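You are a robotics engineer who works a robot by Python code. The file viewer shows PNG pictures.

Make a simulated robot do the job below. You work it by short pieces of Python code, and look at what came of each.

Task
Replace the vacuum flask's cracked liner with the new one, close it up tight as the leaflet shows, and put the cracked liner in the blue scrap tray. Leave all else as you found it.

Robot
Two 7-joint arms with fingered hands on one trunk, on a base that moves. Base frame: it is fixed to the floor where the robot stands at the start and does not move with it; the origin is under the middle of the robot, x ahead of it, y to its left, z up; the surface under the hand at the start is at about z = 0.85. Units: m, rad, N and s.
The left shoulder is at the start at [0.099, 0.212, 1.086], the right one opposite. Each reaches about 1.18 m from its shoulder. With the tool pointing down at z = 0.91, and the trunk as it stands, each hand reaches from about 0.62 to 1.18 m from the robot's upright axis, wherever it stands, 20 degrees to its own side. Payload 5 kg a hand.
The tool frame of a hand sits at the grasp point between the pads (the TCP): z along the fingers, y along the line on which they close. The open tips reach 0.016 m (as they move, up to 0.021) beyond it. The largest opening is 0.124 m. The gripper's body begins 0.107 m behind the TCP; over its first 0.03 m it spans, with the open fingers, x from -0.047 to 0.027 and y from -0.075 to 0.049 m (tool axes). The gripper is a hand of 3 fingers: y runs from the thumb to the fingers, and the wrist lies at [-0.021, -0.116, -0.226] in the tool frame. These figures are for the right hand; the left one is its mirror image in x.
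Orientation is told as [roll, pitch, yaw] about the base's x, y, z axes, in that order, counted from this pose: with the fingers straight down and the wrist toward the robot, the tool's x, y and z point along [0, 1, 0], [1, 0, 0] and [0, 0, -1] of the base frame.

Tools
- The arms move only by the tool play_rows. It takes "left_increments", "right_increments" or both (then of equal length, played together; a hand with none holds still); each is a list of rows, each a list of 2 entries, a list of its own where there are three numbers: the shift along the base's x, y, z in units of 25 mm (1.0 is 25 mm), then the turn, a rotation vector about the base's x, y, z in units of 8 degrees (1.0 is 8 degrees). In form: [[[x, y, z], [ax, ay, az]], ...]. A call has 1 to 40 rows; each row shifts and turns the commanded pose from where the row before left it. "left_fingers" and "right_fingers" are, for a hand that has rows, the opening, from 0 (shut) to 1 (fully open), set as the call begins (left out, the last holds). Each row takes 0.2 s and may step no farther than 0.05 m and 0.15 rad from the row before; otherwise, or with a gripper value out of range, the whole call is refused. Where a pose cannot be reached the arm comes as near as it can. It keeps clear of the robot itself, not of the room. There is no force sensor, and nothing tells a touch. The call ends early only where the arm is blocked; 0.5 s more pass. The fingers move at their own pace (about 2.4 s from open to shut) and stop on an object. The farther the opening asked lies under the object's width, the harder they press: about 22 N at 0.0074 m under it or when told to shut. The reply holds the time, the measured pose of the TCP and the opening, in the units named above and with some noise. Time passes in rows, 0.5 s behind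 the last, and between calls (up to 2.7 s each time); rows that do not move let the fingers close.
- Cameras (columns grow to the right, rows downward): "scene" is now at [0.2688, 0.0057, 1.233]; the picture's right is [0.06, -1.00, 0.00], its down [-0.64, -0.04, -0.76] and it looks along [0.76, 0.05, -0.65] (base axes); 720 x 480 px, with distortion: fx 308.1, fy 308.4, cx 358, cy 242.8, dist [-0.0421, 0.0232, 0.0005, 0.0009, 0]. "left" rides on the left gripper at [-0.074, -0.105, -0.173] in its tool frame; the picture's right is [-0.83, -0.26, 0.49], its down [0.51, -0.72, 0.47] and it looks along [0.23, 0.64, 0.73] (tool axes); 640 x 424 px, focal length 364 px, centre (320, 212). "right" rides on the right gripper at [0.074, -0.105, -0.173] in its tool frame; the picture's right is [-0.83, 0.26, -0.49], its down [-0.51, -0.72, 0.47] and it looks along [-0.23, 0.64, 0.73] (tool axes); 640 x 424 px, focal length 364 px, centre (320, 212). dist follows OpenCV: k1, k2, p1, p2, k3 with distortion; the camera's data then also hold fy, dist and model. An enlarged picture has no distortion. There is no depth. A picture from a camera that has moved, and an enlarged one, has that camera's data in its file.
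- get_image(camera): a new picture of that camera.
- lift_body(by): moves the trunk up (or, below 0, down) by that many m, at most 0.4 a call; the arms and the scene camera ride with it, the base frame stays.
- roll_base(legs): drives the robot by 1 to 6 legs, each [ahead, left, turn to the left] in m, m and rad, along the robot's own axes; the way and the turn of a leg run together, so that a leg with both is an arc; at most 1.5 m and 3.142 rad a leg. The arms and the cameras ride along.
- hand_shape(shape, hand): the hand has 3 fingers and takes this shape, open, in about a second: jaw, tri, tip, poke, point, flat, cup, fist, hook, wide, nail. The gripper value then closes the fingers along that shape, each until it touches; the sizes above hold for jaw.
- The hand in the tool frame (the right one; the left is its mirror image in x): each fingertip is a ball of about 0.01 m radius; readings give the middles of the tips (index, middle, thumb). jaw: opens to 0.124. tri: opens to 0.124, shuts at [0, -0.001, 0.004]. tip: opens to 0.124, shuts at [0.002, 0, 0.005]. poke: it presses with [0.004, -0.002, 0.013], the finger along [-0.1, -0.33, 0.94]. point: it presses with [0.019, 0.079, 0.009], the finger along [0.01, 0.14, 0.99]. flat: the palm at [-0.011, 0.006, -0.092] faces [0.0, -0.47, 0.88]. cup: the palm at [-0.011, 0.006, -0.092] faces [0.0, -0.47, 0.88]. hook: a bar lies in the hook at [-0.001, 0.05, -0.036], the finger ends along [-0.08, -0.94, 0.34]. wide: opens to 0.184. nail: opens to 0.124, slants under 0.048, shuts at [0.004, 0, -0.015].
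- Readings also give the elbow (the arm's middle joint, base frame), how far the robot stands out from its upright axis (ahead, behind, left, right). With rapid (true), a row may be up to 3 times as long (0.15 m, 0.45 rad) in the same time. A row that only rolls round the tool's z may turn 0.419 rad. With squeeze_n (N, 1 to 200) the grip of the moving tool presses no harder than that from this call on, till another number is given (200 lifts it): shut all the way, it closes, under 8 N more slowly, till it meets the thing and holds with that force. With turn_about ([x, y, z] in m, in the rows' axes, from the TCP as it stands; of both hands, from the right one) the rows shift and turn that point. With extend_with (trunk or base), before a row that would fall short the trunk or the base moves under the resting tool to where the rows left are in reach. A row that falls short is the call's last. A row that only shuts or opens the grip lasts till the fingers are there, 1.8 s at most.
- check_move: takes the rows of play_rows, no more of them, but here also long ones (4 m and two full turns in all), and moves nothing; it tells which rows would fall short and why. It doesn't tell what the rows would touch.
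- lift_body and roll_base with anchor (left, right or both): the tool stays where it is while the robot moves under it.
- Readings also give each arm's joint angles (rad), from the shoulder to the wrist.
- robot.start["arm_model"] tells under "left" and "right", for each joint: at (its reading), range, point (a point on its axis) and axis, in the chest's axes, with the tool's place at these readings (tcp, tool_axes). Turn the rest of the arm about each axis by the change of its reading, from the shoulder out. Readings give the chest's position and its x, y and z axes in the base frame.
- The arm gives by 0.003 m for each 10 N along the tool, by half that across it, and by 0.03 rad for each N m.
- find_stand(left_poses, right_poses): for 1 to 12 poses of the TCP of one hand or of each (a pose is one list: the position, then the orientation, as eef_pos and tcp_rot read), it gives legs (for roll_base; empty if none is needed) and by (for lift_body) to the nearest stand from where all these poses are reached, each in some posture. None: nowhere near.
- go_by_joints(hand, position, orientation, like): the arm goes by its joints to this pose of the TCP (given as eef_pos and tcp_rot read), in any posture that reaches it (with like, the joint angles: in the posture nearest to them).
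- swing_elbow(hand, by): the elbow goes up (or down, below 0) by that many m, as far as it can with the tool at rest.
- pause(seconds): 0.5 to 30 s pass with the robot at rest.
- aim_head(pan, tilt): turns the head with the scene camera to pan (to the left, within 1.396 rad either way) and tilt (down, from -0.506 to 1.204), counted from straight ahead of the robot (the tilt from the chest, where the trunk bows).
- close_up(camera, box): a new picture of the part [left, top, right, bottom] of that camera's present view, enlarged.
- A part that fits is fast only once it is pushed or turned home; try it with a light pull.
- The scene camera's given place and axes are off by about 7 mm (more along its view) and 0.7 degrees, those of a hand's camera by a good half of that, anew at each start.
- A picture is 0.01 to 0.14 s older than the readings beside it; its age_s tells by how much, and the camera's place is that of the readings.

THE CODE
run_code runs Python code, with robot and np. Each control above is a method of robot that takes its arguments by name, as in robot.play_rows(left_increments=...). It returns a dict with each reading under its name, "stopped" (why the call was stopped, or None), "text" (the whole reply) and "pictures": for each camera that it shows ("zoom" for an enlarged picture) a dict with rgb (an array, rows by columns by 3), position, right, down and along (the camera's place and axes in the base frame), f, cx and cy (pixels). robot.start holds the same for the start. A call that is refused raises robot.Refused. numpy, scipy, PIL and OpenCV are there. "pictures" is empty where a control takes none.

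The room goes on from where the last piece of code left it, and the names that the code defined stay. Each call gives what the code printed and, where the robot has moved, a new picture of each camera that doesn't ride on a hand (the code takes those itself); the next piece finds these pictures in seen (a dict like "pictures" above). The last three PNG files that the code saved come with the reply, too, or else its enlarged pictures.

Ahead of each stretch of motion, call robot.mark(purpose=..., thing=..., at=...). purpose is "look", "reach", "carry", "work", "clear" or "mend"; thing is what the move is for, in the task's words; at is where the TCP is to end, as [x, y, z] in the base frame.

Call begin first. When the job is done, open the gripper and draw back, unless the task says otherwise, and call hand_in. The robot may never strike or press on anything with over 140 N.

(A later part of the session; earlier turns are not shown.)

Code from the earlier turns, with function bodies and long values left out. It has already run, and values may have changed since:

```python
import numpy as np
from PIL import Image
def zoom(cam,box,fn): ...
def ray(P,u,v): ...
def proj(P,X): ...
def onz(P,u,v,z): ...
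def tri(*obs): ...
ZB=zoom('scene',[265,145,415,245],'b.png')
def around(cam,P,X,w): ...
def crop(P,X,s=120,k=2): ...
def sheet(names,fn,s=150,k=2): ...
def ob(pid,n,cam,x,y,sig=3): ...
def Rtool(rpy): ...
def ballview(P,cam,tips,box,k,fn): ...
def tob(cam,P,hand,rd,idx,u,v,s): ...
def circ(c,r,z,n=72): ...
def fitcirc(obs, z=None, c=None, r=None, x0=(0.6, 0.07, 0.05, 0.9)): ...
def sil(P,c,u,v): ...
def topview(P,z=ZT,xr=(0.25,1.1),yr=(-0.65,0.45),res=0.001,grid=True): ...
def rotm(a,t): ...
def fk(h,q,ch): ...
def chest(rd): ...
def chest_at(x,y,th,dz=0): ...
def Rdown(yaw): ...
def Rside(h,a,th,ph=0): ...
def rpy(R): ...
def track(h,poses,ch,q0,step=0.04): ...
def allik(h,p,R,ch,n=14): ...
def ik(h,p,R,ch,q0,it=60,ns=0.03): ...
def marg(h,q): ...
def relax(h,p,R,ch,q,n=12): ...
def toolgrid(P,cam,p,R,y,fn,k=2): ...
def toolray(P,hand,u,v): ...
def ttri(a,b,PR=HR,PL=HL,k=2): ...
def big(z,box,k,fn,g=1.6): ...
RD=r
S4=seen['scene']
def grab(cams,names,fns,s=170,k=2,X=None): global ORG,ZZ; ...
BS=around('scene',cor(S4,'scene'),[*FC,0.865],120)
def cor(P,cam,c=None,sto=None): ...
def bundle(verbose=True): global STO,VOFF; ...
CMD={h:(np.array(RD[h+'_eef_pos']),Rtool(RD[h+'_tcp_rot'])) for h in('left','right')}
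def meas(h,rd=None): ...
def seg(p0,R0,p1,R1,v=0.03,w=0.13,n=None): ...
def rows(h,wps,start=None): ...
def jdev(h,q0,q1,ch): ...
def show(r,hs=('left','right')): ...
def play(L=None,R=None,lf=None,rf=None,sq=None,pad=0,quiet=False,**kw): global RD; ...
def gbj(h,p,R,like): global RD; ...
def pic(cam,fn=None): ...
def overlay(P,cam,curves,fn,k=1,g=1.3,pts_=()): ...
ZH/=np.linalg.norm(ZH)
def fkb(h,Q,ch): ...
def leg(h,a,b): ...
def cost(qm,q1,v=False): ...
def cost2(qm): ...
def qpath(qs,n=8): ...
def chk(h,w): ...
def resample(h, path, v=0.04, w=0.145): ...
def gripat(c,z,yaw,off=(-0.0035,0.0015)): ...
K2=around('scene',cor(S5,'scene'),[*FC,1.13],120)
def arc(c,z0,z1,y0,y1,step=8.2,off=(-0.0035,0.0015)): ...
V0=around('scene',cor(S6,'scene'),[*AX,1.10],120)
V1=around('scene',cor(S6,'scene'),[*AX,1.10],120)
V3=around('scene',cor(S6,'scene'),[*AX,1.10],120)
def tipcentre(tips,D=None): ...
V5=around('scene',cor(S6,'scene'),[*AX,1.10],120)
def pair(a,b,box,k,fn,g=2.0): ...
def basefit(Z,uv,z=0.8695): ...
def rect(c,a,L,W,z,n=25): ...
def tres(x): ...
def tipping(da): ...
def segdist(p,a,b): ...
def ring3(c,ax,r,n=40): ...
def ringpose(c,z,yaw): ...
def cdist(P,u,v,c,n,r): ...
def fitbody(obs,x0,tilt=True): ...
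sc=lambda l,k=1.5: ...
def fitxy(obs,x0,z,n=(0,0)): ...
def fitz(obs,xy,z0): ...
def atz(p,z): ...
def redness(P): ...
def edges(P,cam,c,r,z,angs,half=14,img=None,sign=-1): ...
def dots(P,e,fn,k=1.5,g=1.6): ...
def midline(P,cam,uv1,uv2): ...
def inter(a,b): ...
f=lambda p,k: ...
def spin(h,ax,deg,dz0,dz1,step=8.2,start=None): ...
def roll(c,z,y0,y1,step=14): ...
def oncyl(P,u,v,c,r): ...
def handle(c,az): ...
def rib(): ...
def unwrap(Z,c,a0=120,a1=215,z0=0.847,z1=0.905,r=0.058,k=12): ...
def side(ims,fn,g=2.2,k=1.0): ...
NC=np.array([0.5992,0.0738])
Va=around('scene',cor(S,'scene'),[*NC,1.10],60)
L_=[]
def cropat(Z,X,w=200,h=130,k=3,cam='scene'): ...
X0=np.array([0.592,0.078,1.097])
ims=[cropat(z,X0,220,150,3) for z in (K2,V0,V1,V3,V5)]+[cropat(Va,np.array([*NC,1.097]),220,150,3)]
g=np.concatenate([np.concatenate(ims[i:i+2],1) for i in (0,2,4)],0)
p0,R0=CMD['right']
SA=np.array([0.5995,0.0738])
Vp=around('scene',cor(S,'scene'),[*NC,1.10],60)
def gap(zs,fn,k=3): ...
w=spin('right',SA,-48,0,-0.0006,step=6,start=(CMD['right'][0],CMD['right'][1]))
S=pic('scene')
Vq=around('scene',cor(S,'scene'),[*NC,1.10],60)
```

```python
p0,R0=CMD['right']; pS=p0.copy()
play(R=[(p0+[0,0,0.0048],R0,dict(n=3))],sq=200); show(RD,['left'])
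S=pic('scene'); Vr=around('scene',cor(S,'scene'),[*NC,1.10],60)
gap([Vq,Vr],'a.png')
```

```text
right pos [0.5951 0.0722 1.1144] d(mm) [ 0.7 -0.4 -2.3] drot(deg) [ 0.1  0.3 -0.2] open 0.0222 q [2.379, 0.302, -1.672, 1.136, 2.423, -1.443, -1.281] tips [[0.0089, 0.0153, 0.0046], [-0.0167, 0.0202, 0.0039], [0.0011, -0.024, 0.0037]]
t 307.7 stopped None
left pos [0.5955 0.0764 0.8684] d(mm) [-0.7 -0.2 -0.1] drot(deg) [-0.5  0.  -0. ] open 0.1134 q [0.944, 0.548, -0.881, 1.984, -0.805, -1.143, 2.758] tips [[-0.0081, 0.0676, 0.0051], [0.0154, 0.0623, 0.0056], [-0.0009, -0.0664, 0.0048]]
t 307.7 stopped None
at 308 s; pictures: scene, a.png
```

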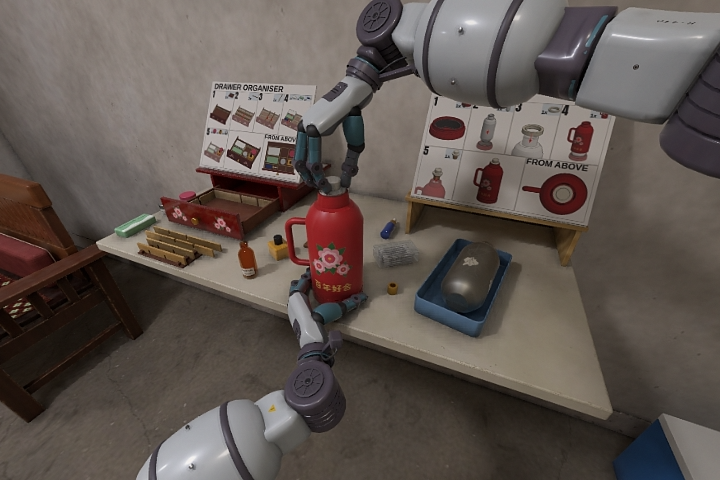

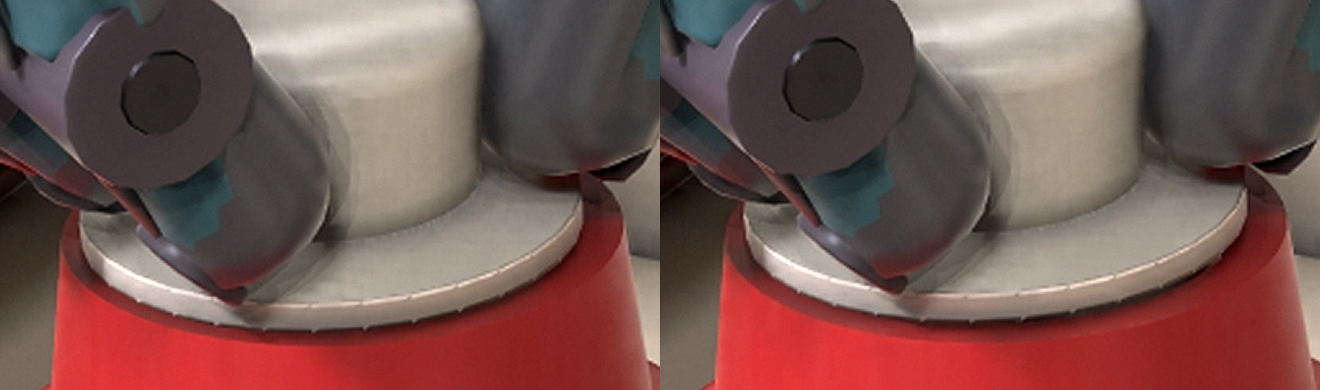

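```python
for k,v in list(globals().items()):
    if isinstance(v,dict) and 'right_eef_pos' in v: print(k,v.get('time'),v['right_eef_pos'],np.round(np.degrees(v['right_tcp_rot']),1),v['right_opening'])
import linecache
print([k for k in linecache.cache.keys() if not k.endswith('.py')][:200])
print(play.__code__.co_filename)
```

```text
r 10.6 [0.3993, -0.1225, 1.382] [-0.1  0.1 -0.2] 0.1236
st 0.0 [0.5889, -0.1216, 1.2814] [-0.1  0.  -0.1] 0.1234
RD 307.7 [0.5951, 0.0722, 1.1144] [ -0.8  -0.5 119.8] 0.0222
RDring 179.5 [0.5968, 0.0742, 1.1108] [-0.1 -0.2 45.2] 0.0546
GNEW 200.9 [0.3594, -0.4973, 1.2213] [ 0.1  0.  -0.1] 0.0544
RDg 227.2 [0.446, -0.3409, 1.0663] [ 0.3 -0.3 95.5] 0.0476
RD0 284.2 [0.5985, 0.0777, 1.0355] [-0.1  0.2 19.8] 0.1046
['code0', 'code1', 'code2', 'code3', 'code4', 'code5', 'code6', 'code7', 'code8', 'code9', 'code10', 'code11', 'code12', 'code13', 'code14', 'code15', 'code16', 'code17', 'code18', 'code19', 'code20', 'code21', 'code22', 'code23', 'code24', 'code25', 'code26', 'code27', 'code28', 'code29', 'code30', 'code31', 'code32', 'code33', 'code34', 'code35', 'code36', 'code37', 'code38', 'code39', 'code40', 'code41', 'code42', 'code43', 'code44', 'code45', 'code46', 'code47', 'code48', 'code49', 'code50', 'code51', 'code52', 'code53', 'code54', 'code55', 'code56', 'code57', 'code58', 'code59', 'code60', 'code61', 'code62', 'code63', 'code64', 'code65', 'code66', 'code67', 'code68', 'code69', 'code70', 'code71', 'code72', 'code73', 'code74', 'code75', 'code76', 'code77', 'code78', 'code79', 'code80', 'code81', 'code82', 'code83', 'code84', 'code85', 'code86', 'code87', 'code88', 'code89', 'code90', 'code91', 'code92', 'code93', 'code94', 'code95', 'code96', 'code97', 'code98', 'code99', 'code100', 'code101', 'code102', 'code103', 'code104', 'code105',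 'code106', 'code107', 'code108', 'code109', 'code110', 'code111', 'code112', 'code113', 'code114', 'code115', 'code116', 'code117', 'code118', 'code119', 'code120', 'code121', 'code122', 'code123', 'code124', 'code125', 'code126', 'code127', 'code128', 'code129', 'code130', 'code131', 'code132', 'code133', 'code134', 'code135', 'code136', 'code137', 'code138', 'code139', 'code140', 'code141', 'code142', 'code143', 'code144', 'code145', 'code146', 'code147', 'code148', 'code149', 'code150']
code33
at 308 s; pictures: none, as the robot has not moved
```

```python
p0,R0=CMD['right']
play(R=[(atz(p0,1.1078),R0,dict(n=4))],sq=200,pad=1); show(RD,['left'])
S=pic('scene'); Vs1=around('scene',cor(S,'scene'),[*NC,1.10],60)
play(R=[(atz(p0,1.1192),R0,dict(n=4))],sq=200); show(RD,['left'])
S=pic('scene'); Vs2=around('scene',cor(S,'scene'),[*NC,1.10],60)
gap([Vq,Vr,Vs1,Vs2],'a.png')
```

```text
right pos [0.5939 0.0723 1.113 ] d(mm) [-0.5 -0.3  5.2] drot(deg) [ 0.5  0.2 -0.2] open 0.0223 q [2.384, 0.305, -1.684, 1.14, 2.44, -1.431, -1.292] tips [[0.0089, 0.0153, 0.0046], [-0.0167, 0.0202, 0.0039], [0.0011, -0.024, 0.0037]]
t 308.8 stopped None
left pos [0.5953 0.0763 0.8684] d(mm) [-0.9 -0.3 -0.1] drot(deg) [-0.5  0.   0. ] open 0.1134 q [0.946, 0.546, -0.881, 1.983, -0.805, -1.143, 2.758] tips [[-0.0081, 0.0676, 0.0051], [0.0154, 0.0623, 0.0056], [-0.0009, -0.0664, 0.0048]]
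t 308.8 stopped None
right pos [0.5948 0.0714 1.1159] d(mm) [ 0.4 -1.2 -3.3] drot(deg) [-0.   0.2 -0.2] open 0.0218 q [2.388, 0.302, -1.681, 1.134, 2.433, -1.443, -1.283] tips [[0.0089, 0.0153, 0.0046], [-0.0167, 0.0202, 0.0039], [0.0003, -0.024, 0.003]]
t 310.0 stopped None
left pos [0.5955 0.0763 0.8684] d(mm) [-0.7 -0.3 -0.1] drot(deg) [-0.5  0.   0. ] open 0.1134 q [0.946, 0.548, -0.881, 1.984, -0.805, -1.143, 2.756] tips [[-0.0081, 0.0676, 0.0051], [0.0154, 0.0623, 0.0056], [-0.0009, -0.0664, 0.0048]]
t 310.0 stopped None
at 310 s; pictures: scene, a.png
```

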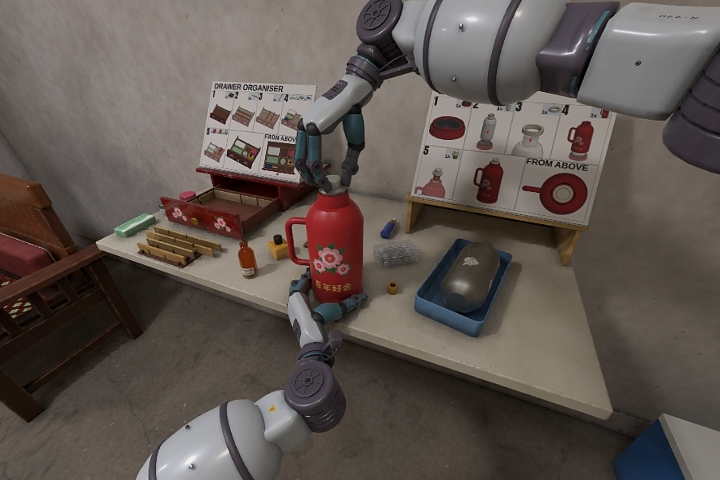

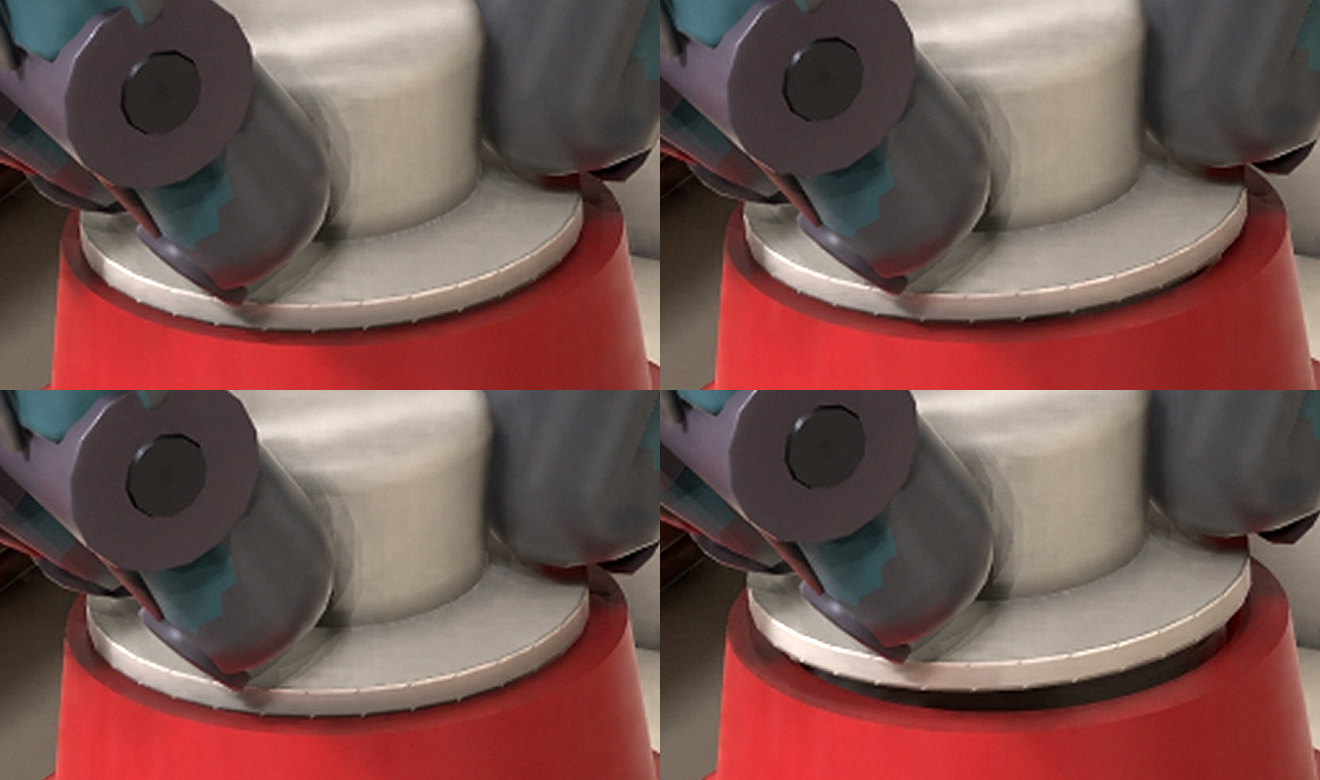

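```python
p0,R0=CMD['right']
play(R=[(atz(p0,1.1125),R0,dict(n=3))],sq=200,quiet=True)
robot.mark(purpose='clear',thing='stopper',at=[0.50,-0.10,1.24])
w=[(atz(p0,1.1160),R0,dict(n=1)),(atz(p0,1.1175),R0,dict(n=2)),(atz(p0,1.16),R0,dict(n=3))]
print(chk('right',w))
play(R=w,rf=0.55,sq=200)
S=pic('scene'); Vf=around('scene',cor(S,'scene'),[*NC,1.10],60)
a=np.concatenate([cropat(K2,np.array([0.592,0.078,1.10]),220,170,3),cropat(Vf,np.array([*NC,1.10]),220,170,3)],1); Image.fromarray(np.clip(a*1.5,0,255).astype(np.uint8)).save('a.png')
K=pic('right'); Kz=around('right',cor(K,'right'),[*NC,1.10],170); big(Kz,(0,0,640,424),1.5,'Kz.png',1.3)
```

```text
every row is in reach
right pos [0.5952 0.0708 1.1564] d(mm) [ 0.8 -1.8 -3.6] drot(deg) [ 0.   0.1 -0.1] open 0.0658 q [2.433, 0.286, -1.66, 1.093, 2.454, -1.496, -1.267] tips [[0.0085, 0.0431, 0.0059], [-0.0161, 0.0431, 0.005], [-0.0001, -0.0456, 0.0027]]
t 312.6 stopped None
at 313 s; pictures: scene, a.png, Kz.png
```

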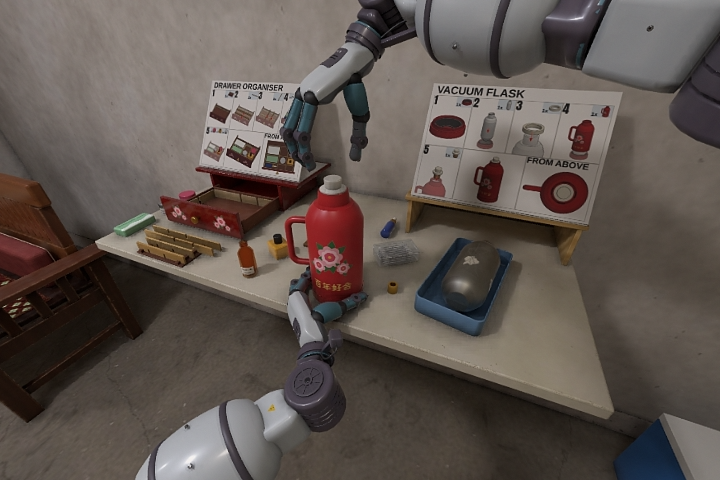

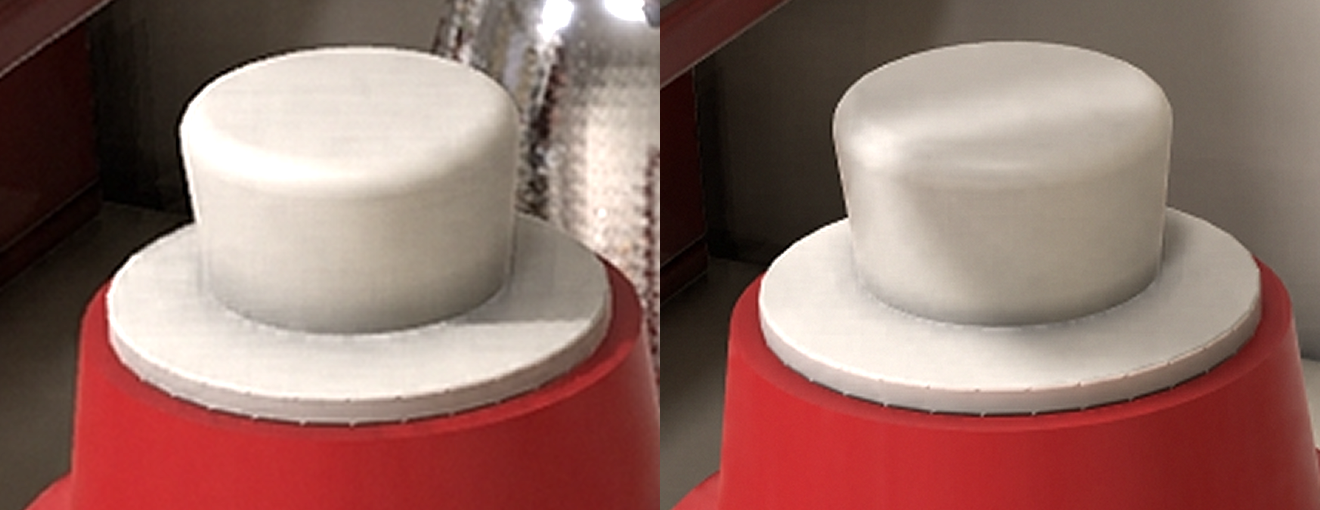

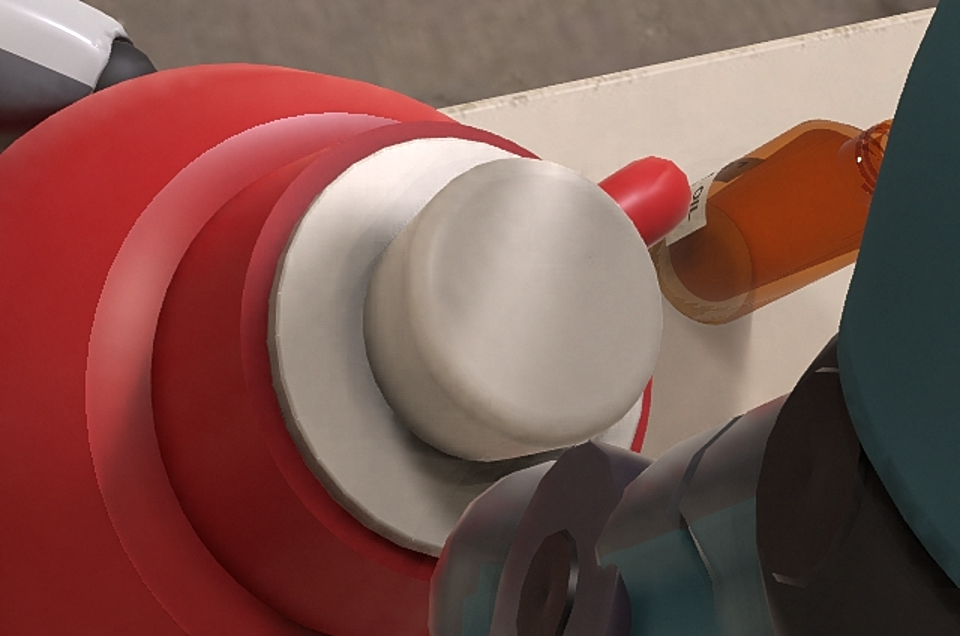

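```python
pl,Rl=CMD['left']; p0,R0=CMD['right']
wl=[(pl+[0,0,0.001],Rl,dict(n=4)),(pl-0.03*ZH+[0,0,0.004],Rl,dict(n=3)),(pl-0.095*ZH+[0,0,0.009],Rl,dict(n=4)),(pl-0.135*ZH+[0,0.005,0.05],Rside('left',-27,8,6),dict(n=3)),(pl-0.15*ZH+[0,0.02,0.09],Rside('left',-25,10,6),dict(n=3))]
wr=[(np.array([0.575,0.03,1.20]),Rdown(112),dict(n=3)),(np.array([0.52,-0.09,1.23]),Rdown(85),dict(n=6)),(np.array([0.47,-0.20,1.24]),Rdown(55),dict(n=7))]
cl,cr=chk('left',wl),chk('right',wr); print(cl,'|',cr)
if 'every' in cl and 'every' in cr:
    robot.mark(purpose='clear',thing='closed vacuum flask',at=[*wl[-1][0]])
    play(L=wl,R=wr,lf=0.78,rf=1.0,sq=200)
    S=pic('scene'); F1=around('scene',cor(S,'scene'),[0.6,0.03,0.96],260); big(F1,(0,0,720,480),1.5,'a.png',1.4)
    F2=around('scene',cor(S,'scene'),[0.598,0.075,0.875],120); side([BS,F2],'b.png',2.0,1.4)
    Lc=pic('left','L.png')
```

```text
every row is in reach | every row is in reach
left pos [0.4635 0.1673 0.9584] d(mm) [-0.2  0.2 -0.1] drot(deg) [-0.3  0.1  0.1] open 0.1444 q [0.75, 0.764, -0.712, 2.438, -0.639, -1.354, 2.569] tips [[-0.0092, 0.0805, -0.0014], [0.0158, 0.0816, -0.0007], [-0.0004, -0.0819, -0.0038]]
right pos [ 0.4686 -0.1997  1.2368] d(mm) [-1.4  0.3 -3.2] drot(deg) [ 0.2 -0.2 -0.2] open 0.1227 q [2.635, 1.042, -1.609, 1.873, 2.002, -1.23, -0.073] tips [[0.0093, 0.0669, 0.0045], [-0.0154, 0.0704, 0.0054], [0.0007, -0.0725, 0.0018]]
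t 317.1 stopped None
at 317 s; pictures: scene, a.png, b.png, L.png
```

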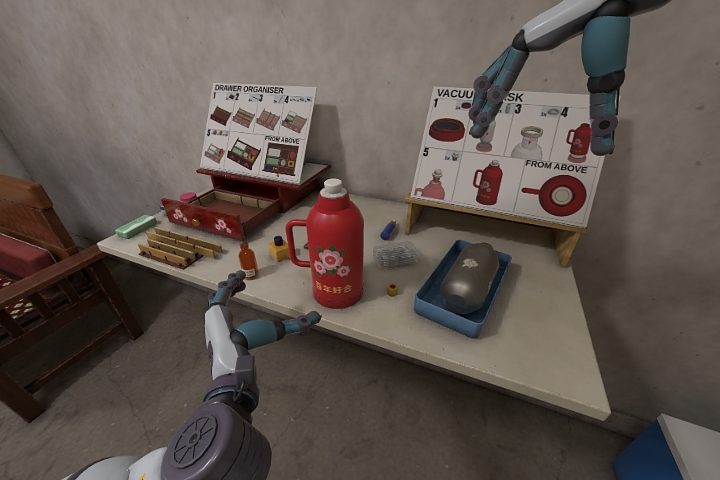

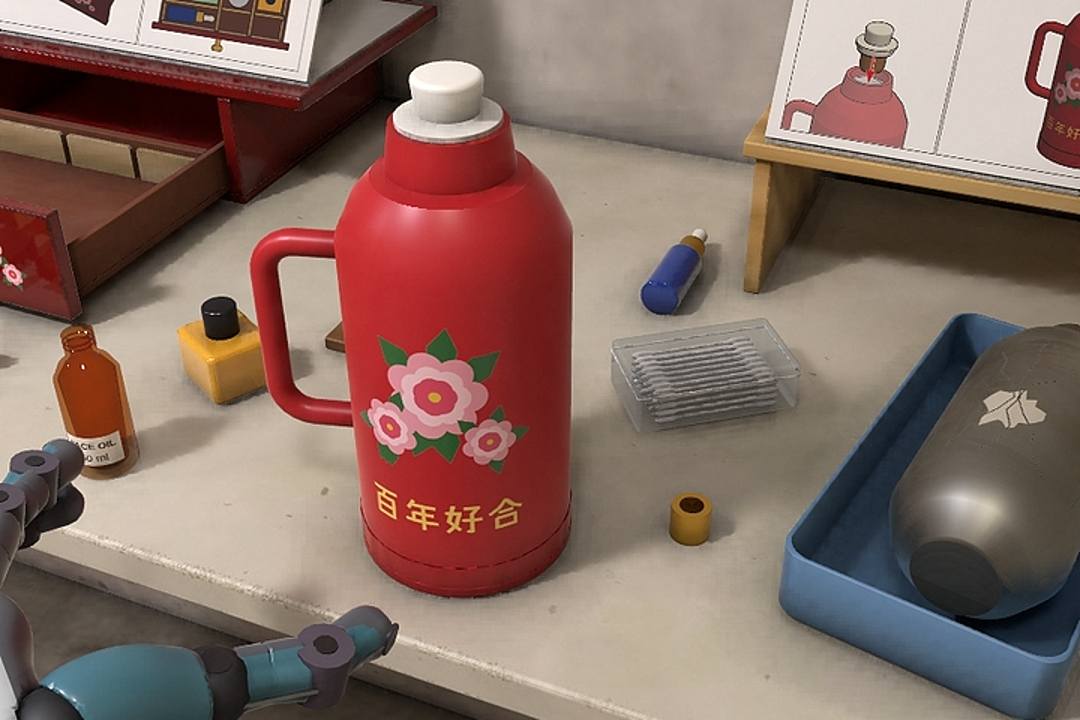

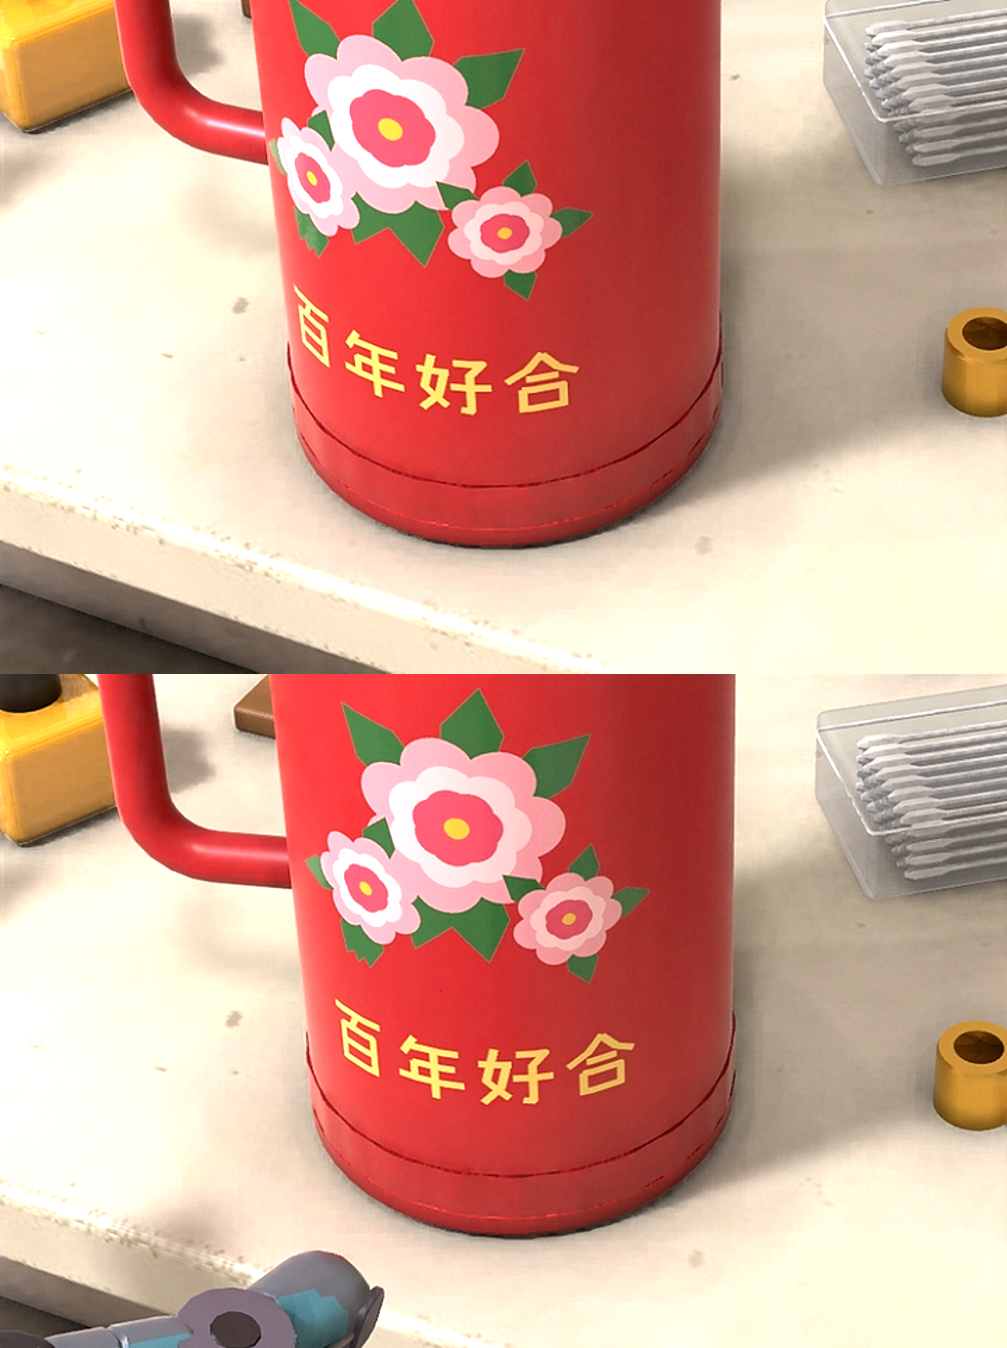

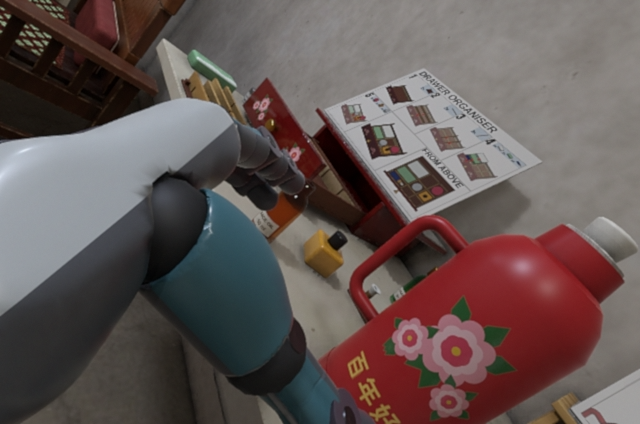

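```python
S=pic('scene')
a=np.concatenate([np.array(Image.fromarray(z['rgb']).crop((80,150,620,400)).resize((1350,625),Image.BICUBIC)) for z in (S4,S)],0)
Image.fromarray(np.clip(a*1.4,0,255).astype(np.uint8)).save('a.png')
T=around('scene',cor(S,'scene'),[0.615,-0.22,0.89],170); big(T,(0,0,720,480),1.4,'b.png',1.5)
Lc=pic('left'); Lz=around('left',cor(Lc,'left'),[0.6,0.074,1.095],130); big(Lz,(0,0,640,424),1.4,'c.png',1.6)
```

```text
at 317 s; pictures: a.png, b.png, c.png
```

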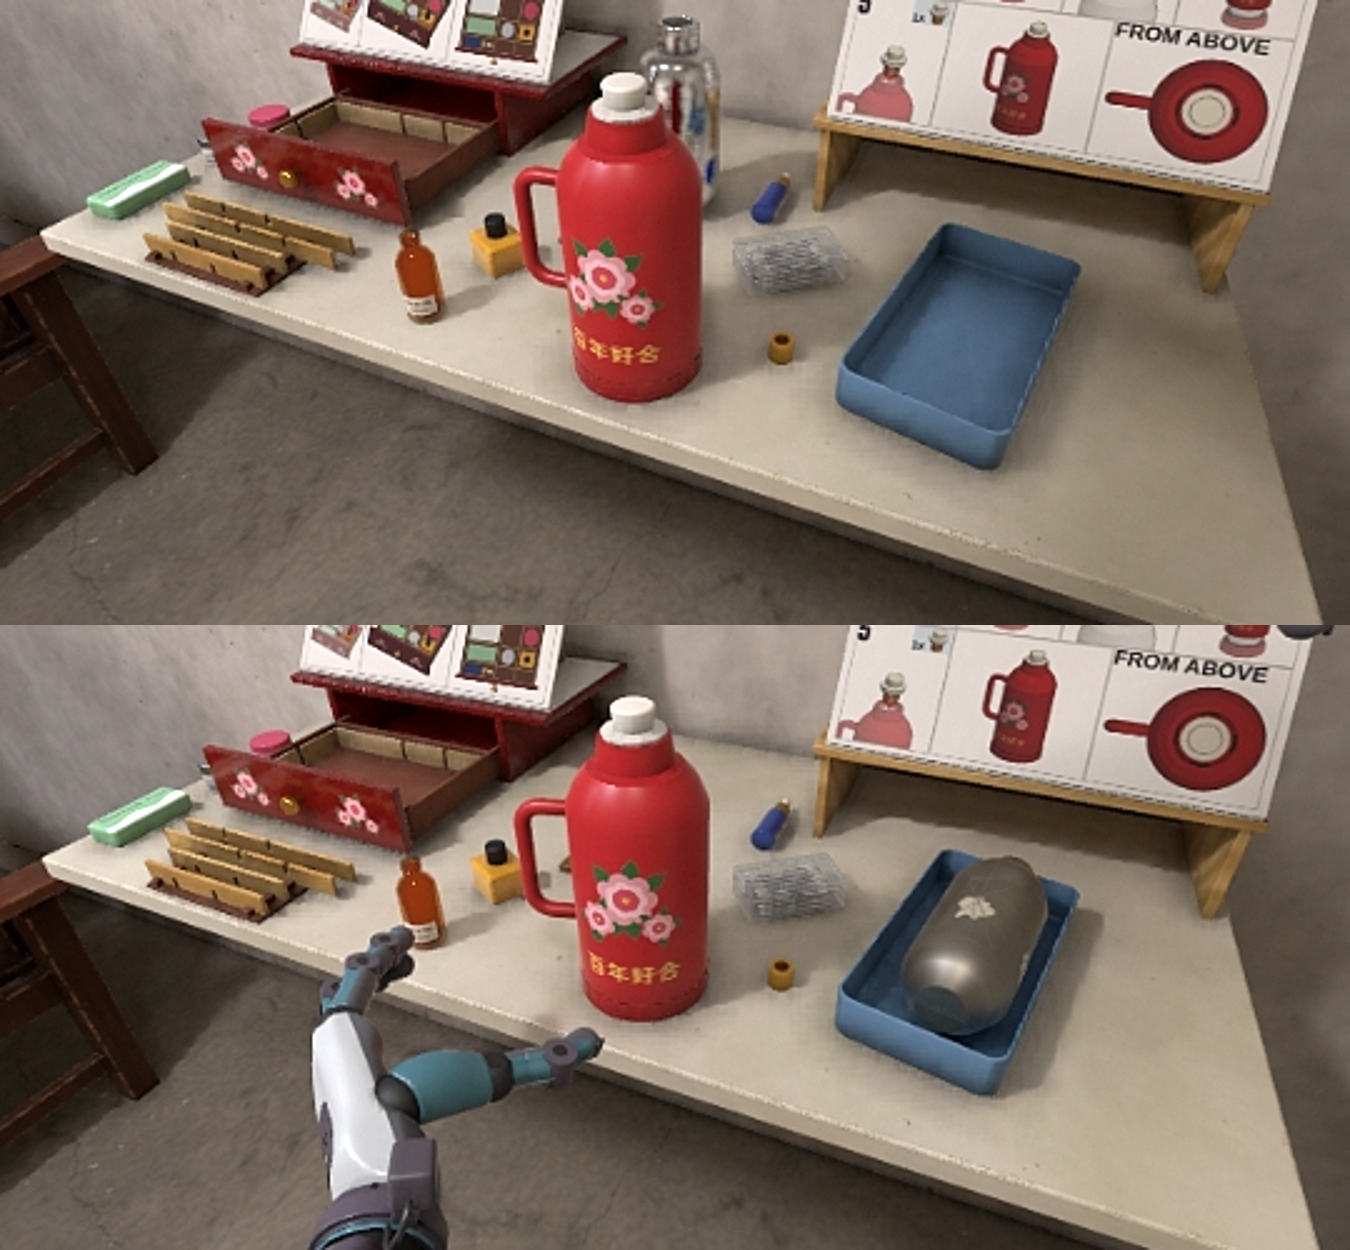

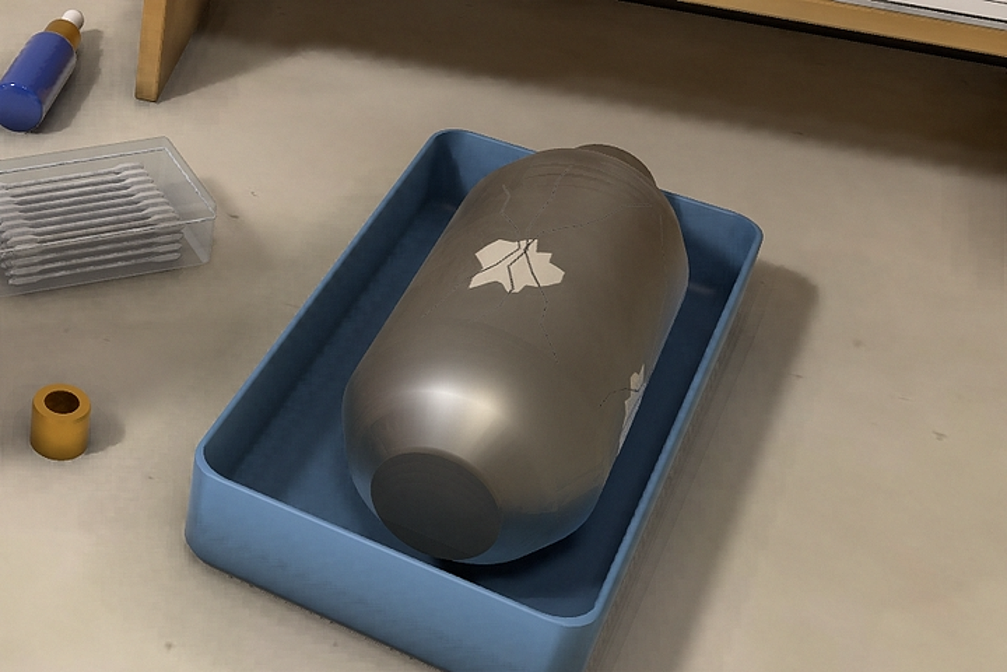

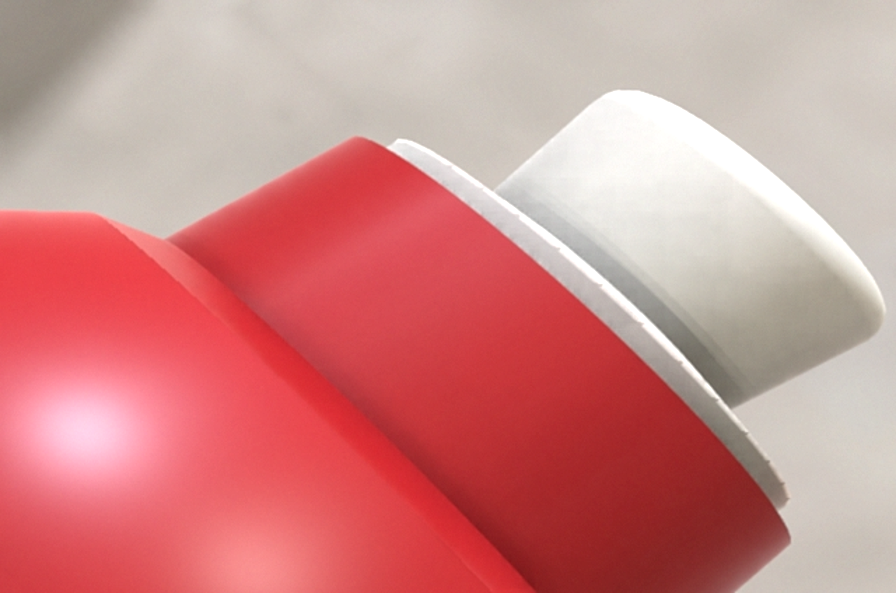

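Request:
hand_in()

```text
Handed in.
```

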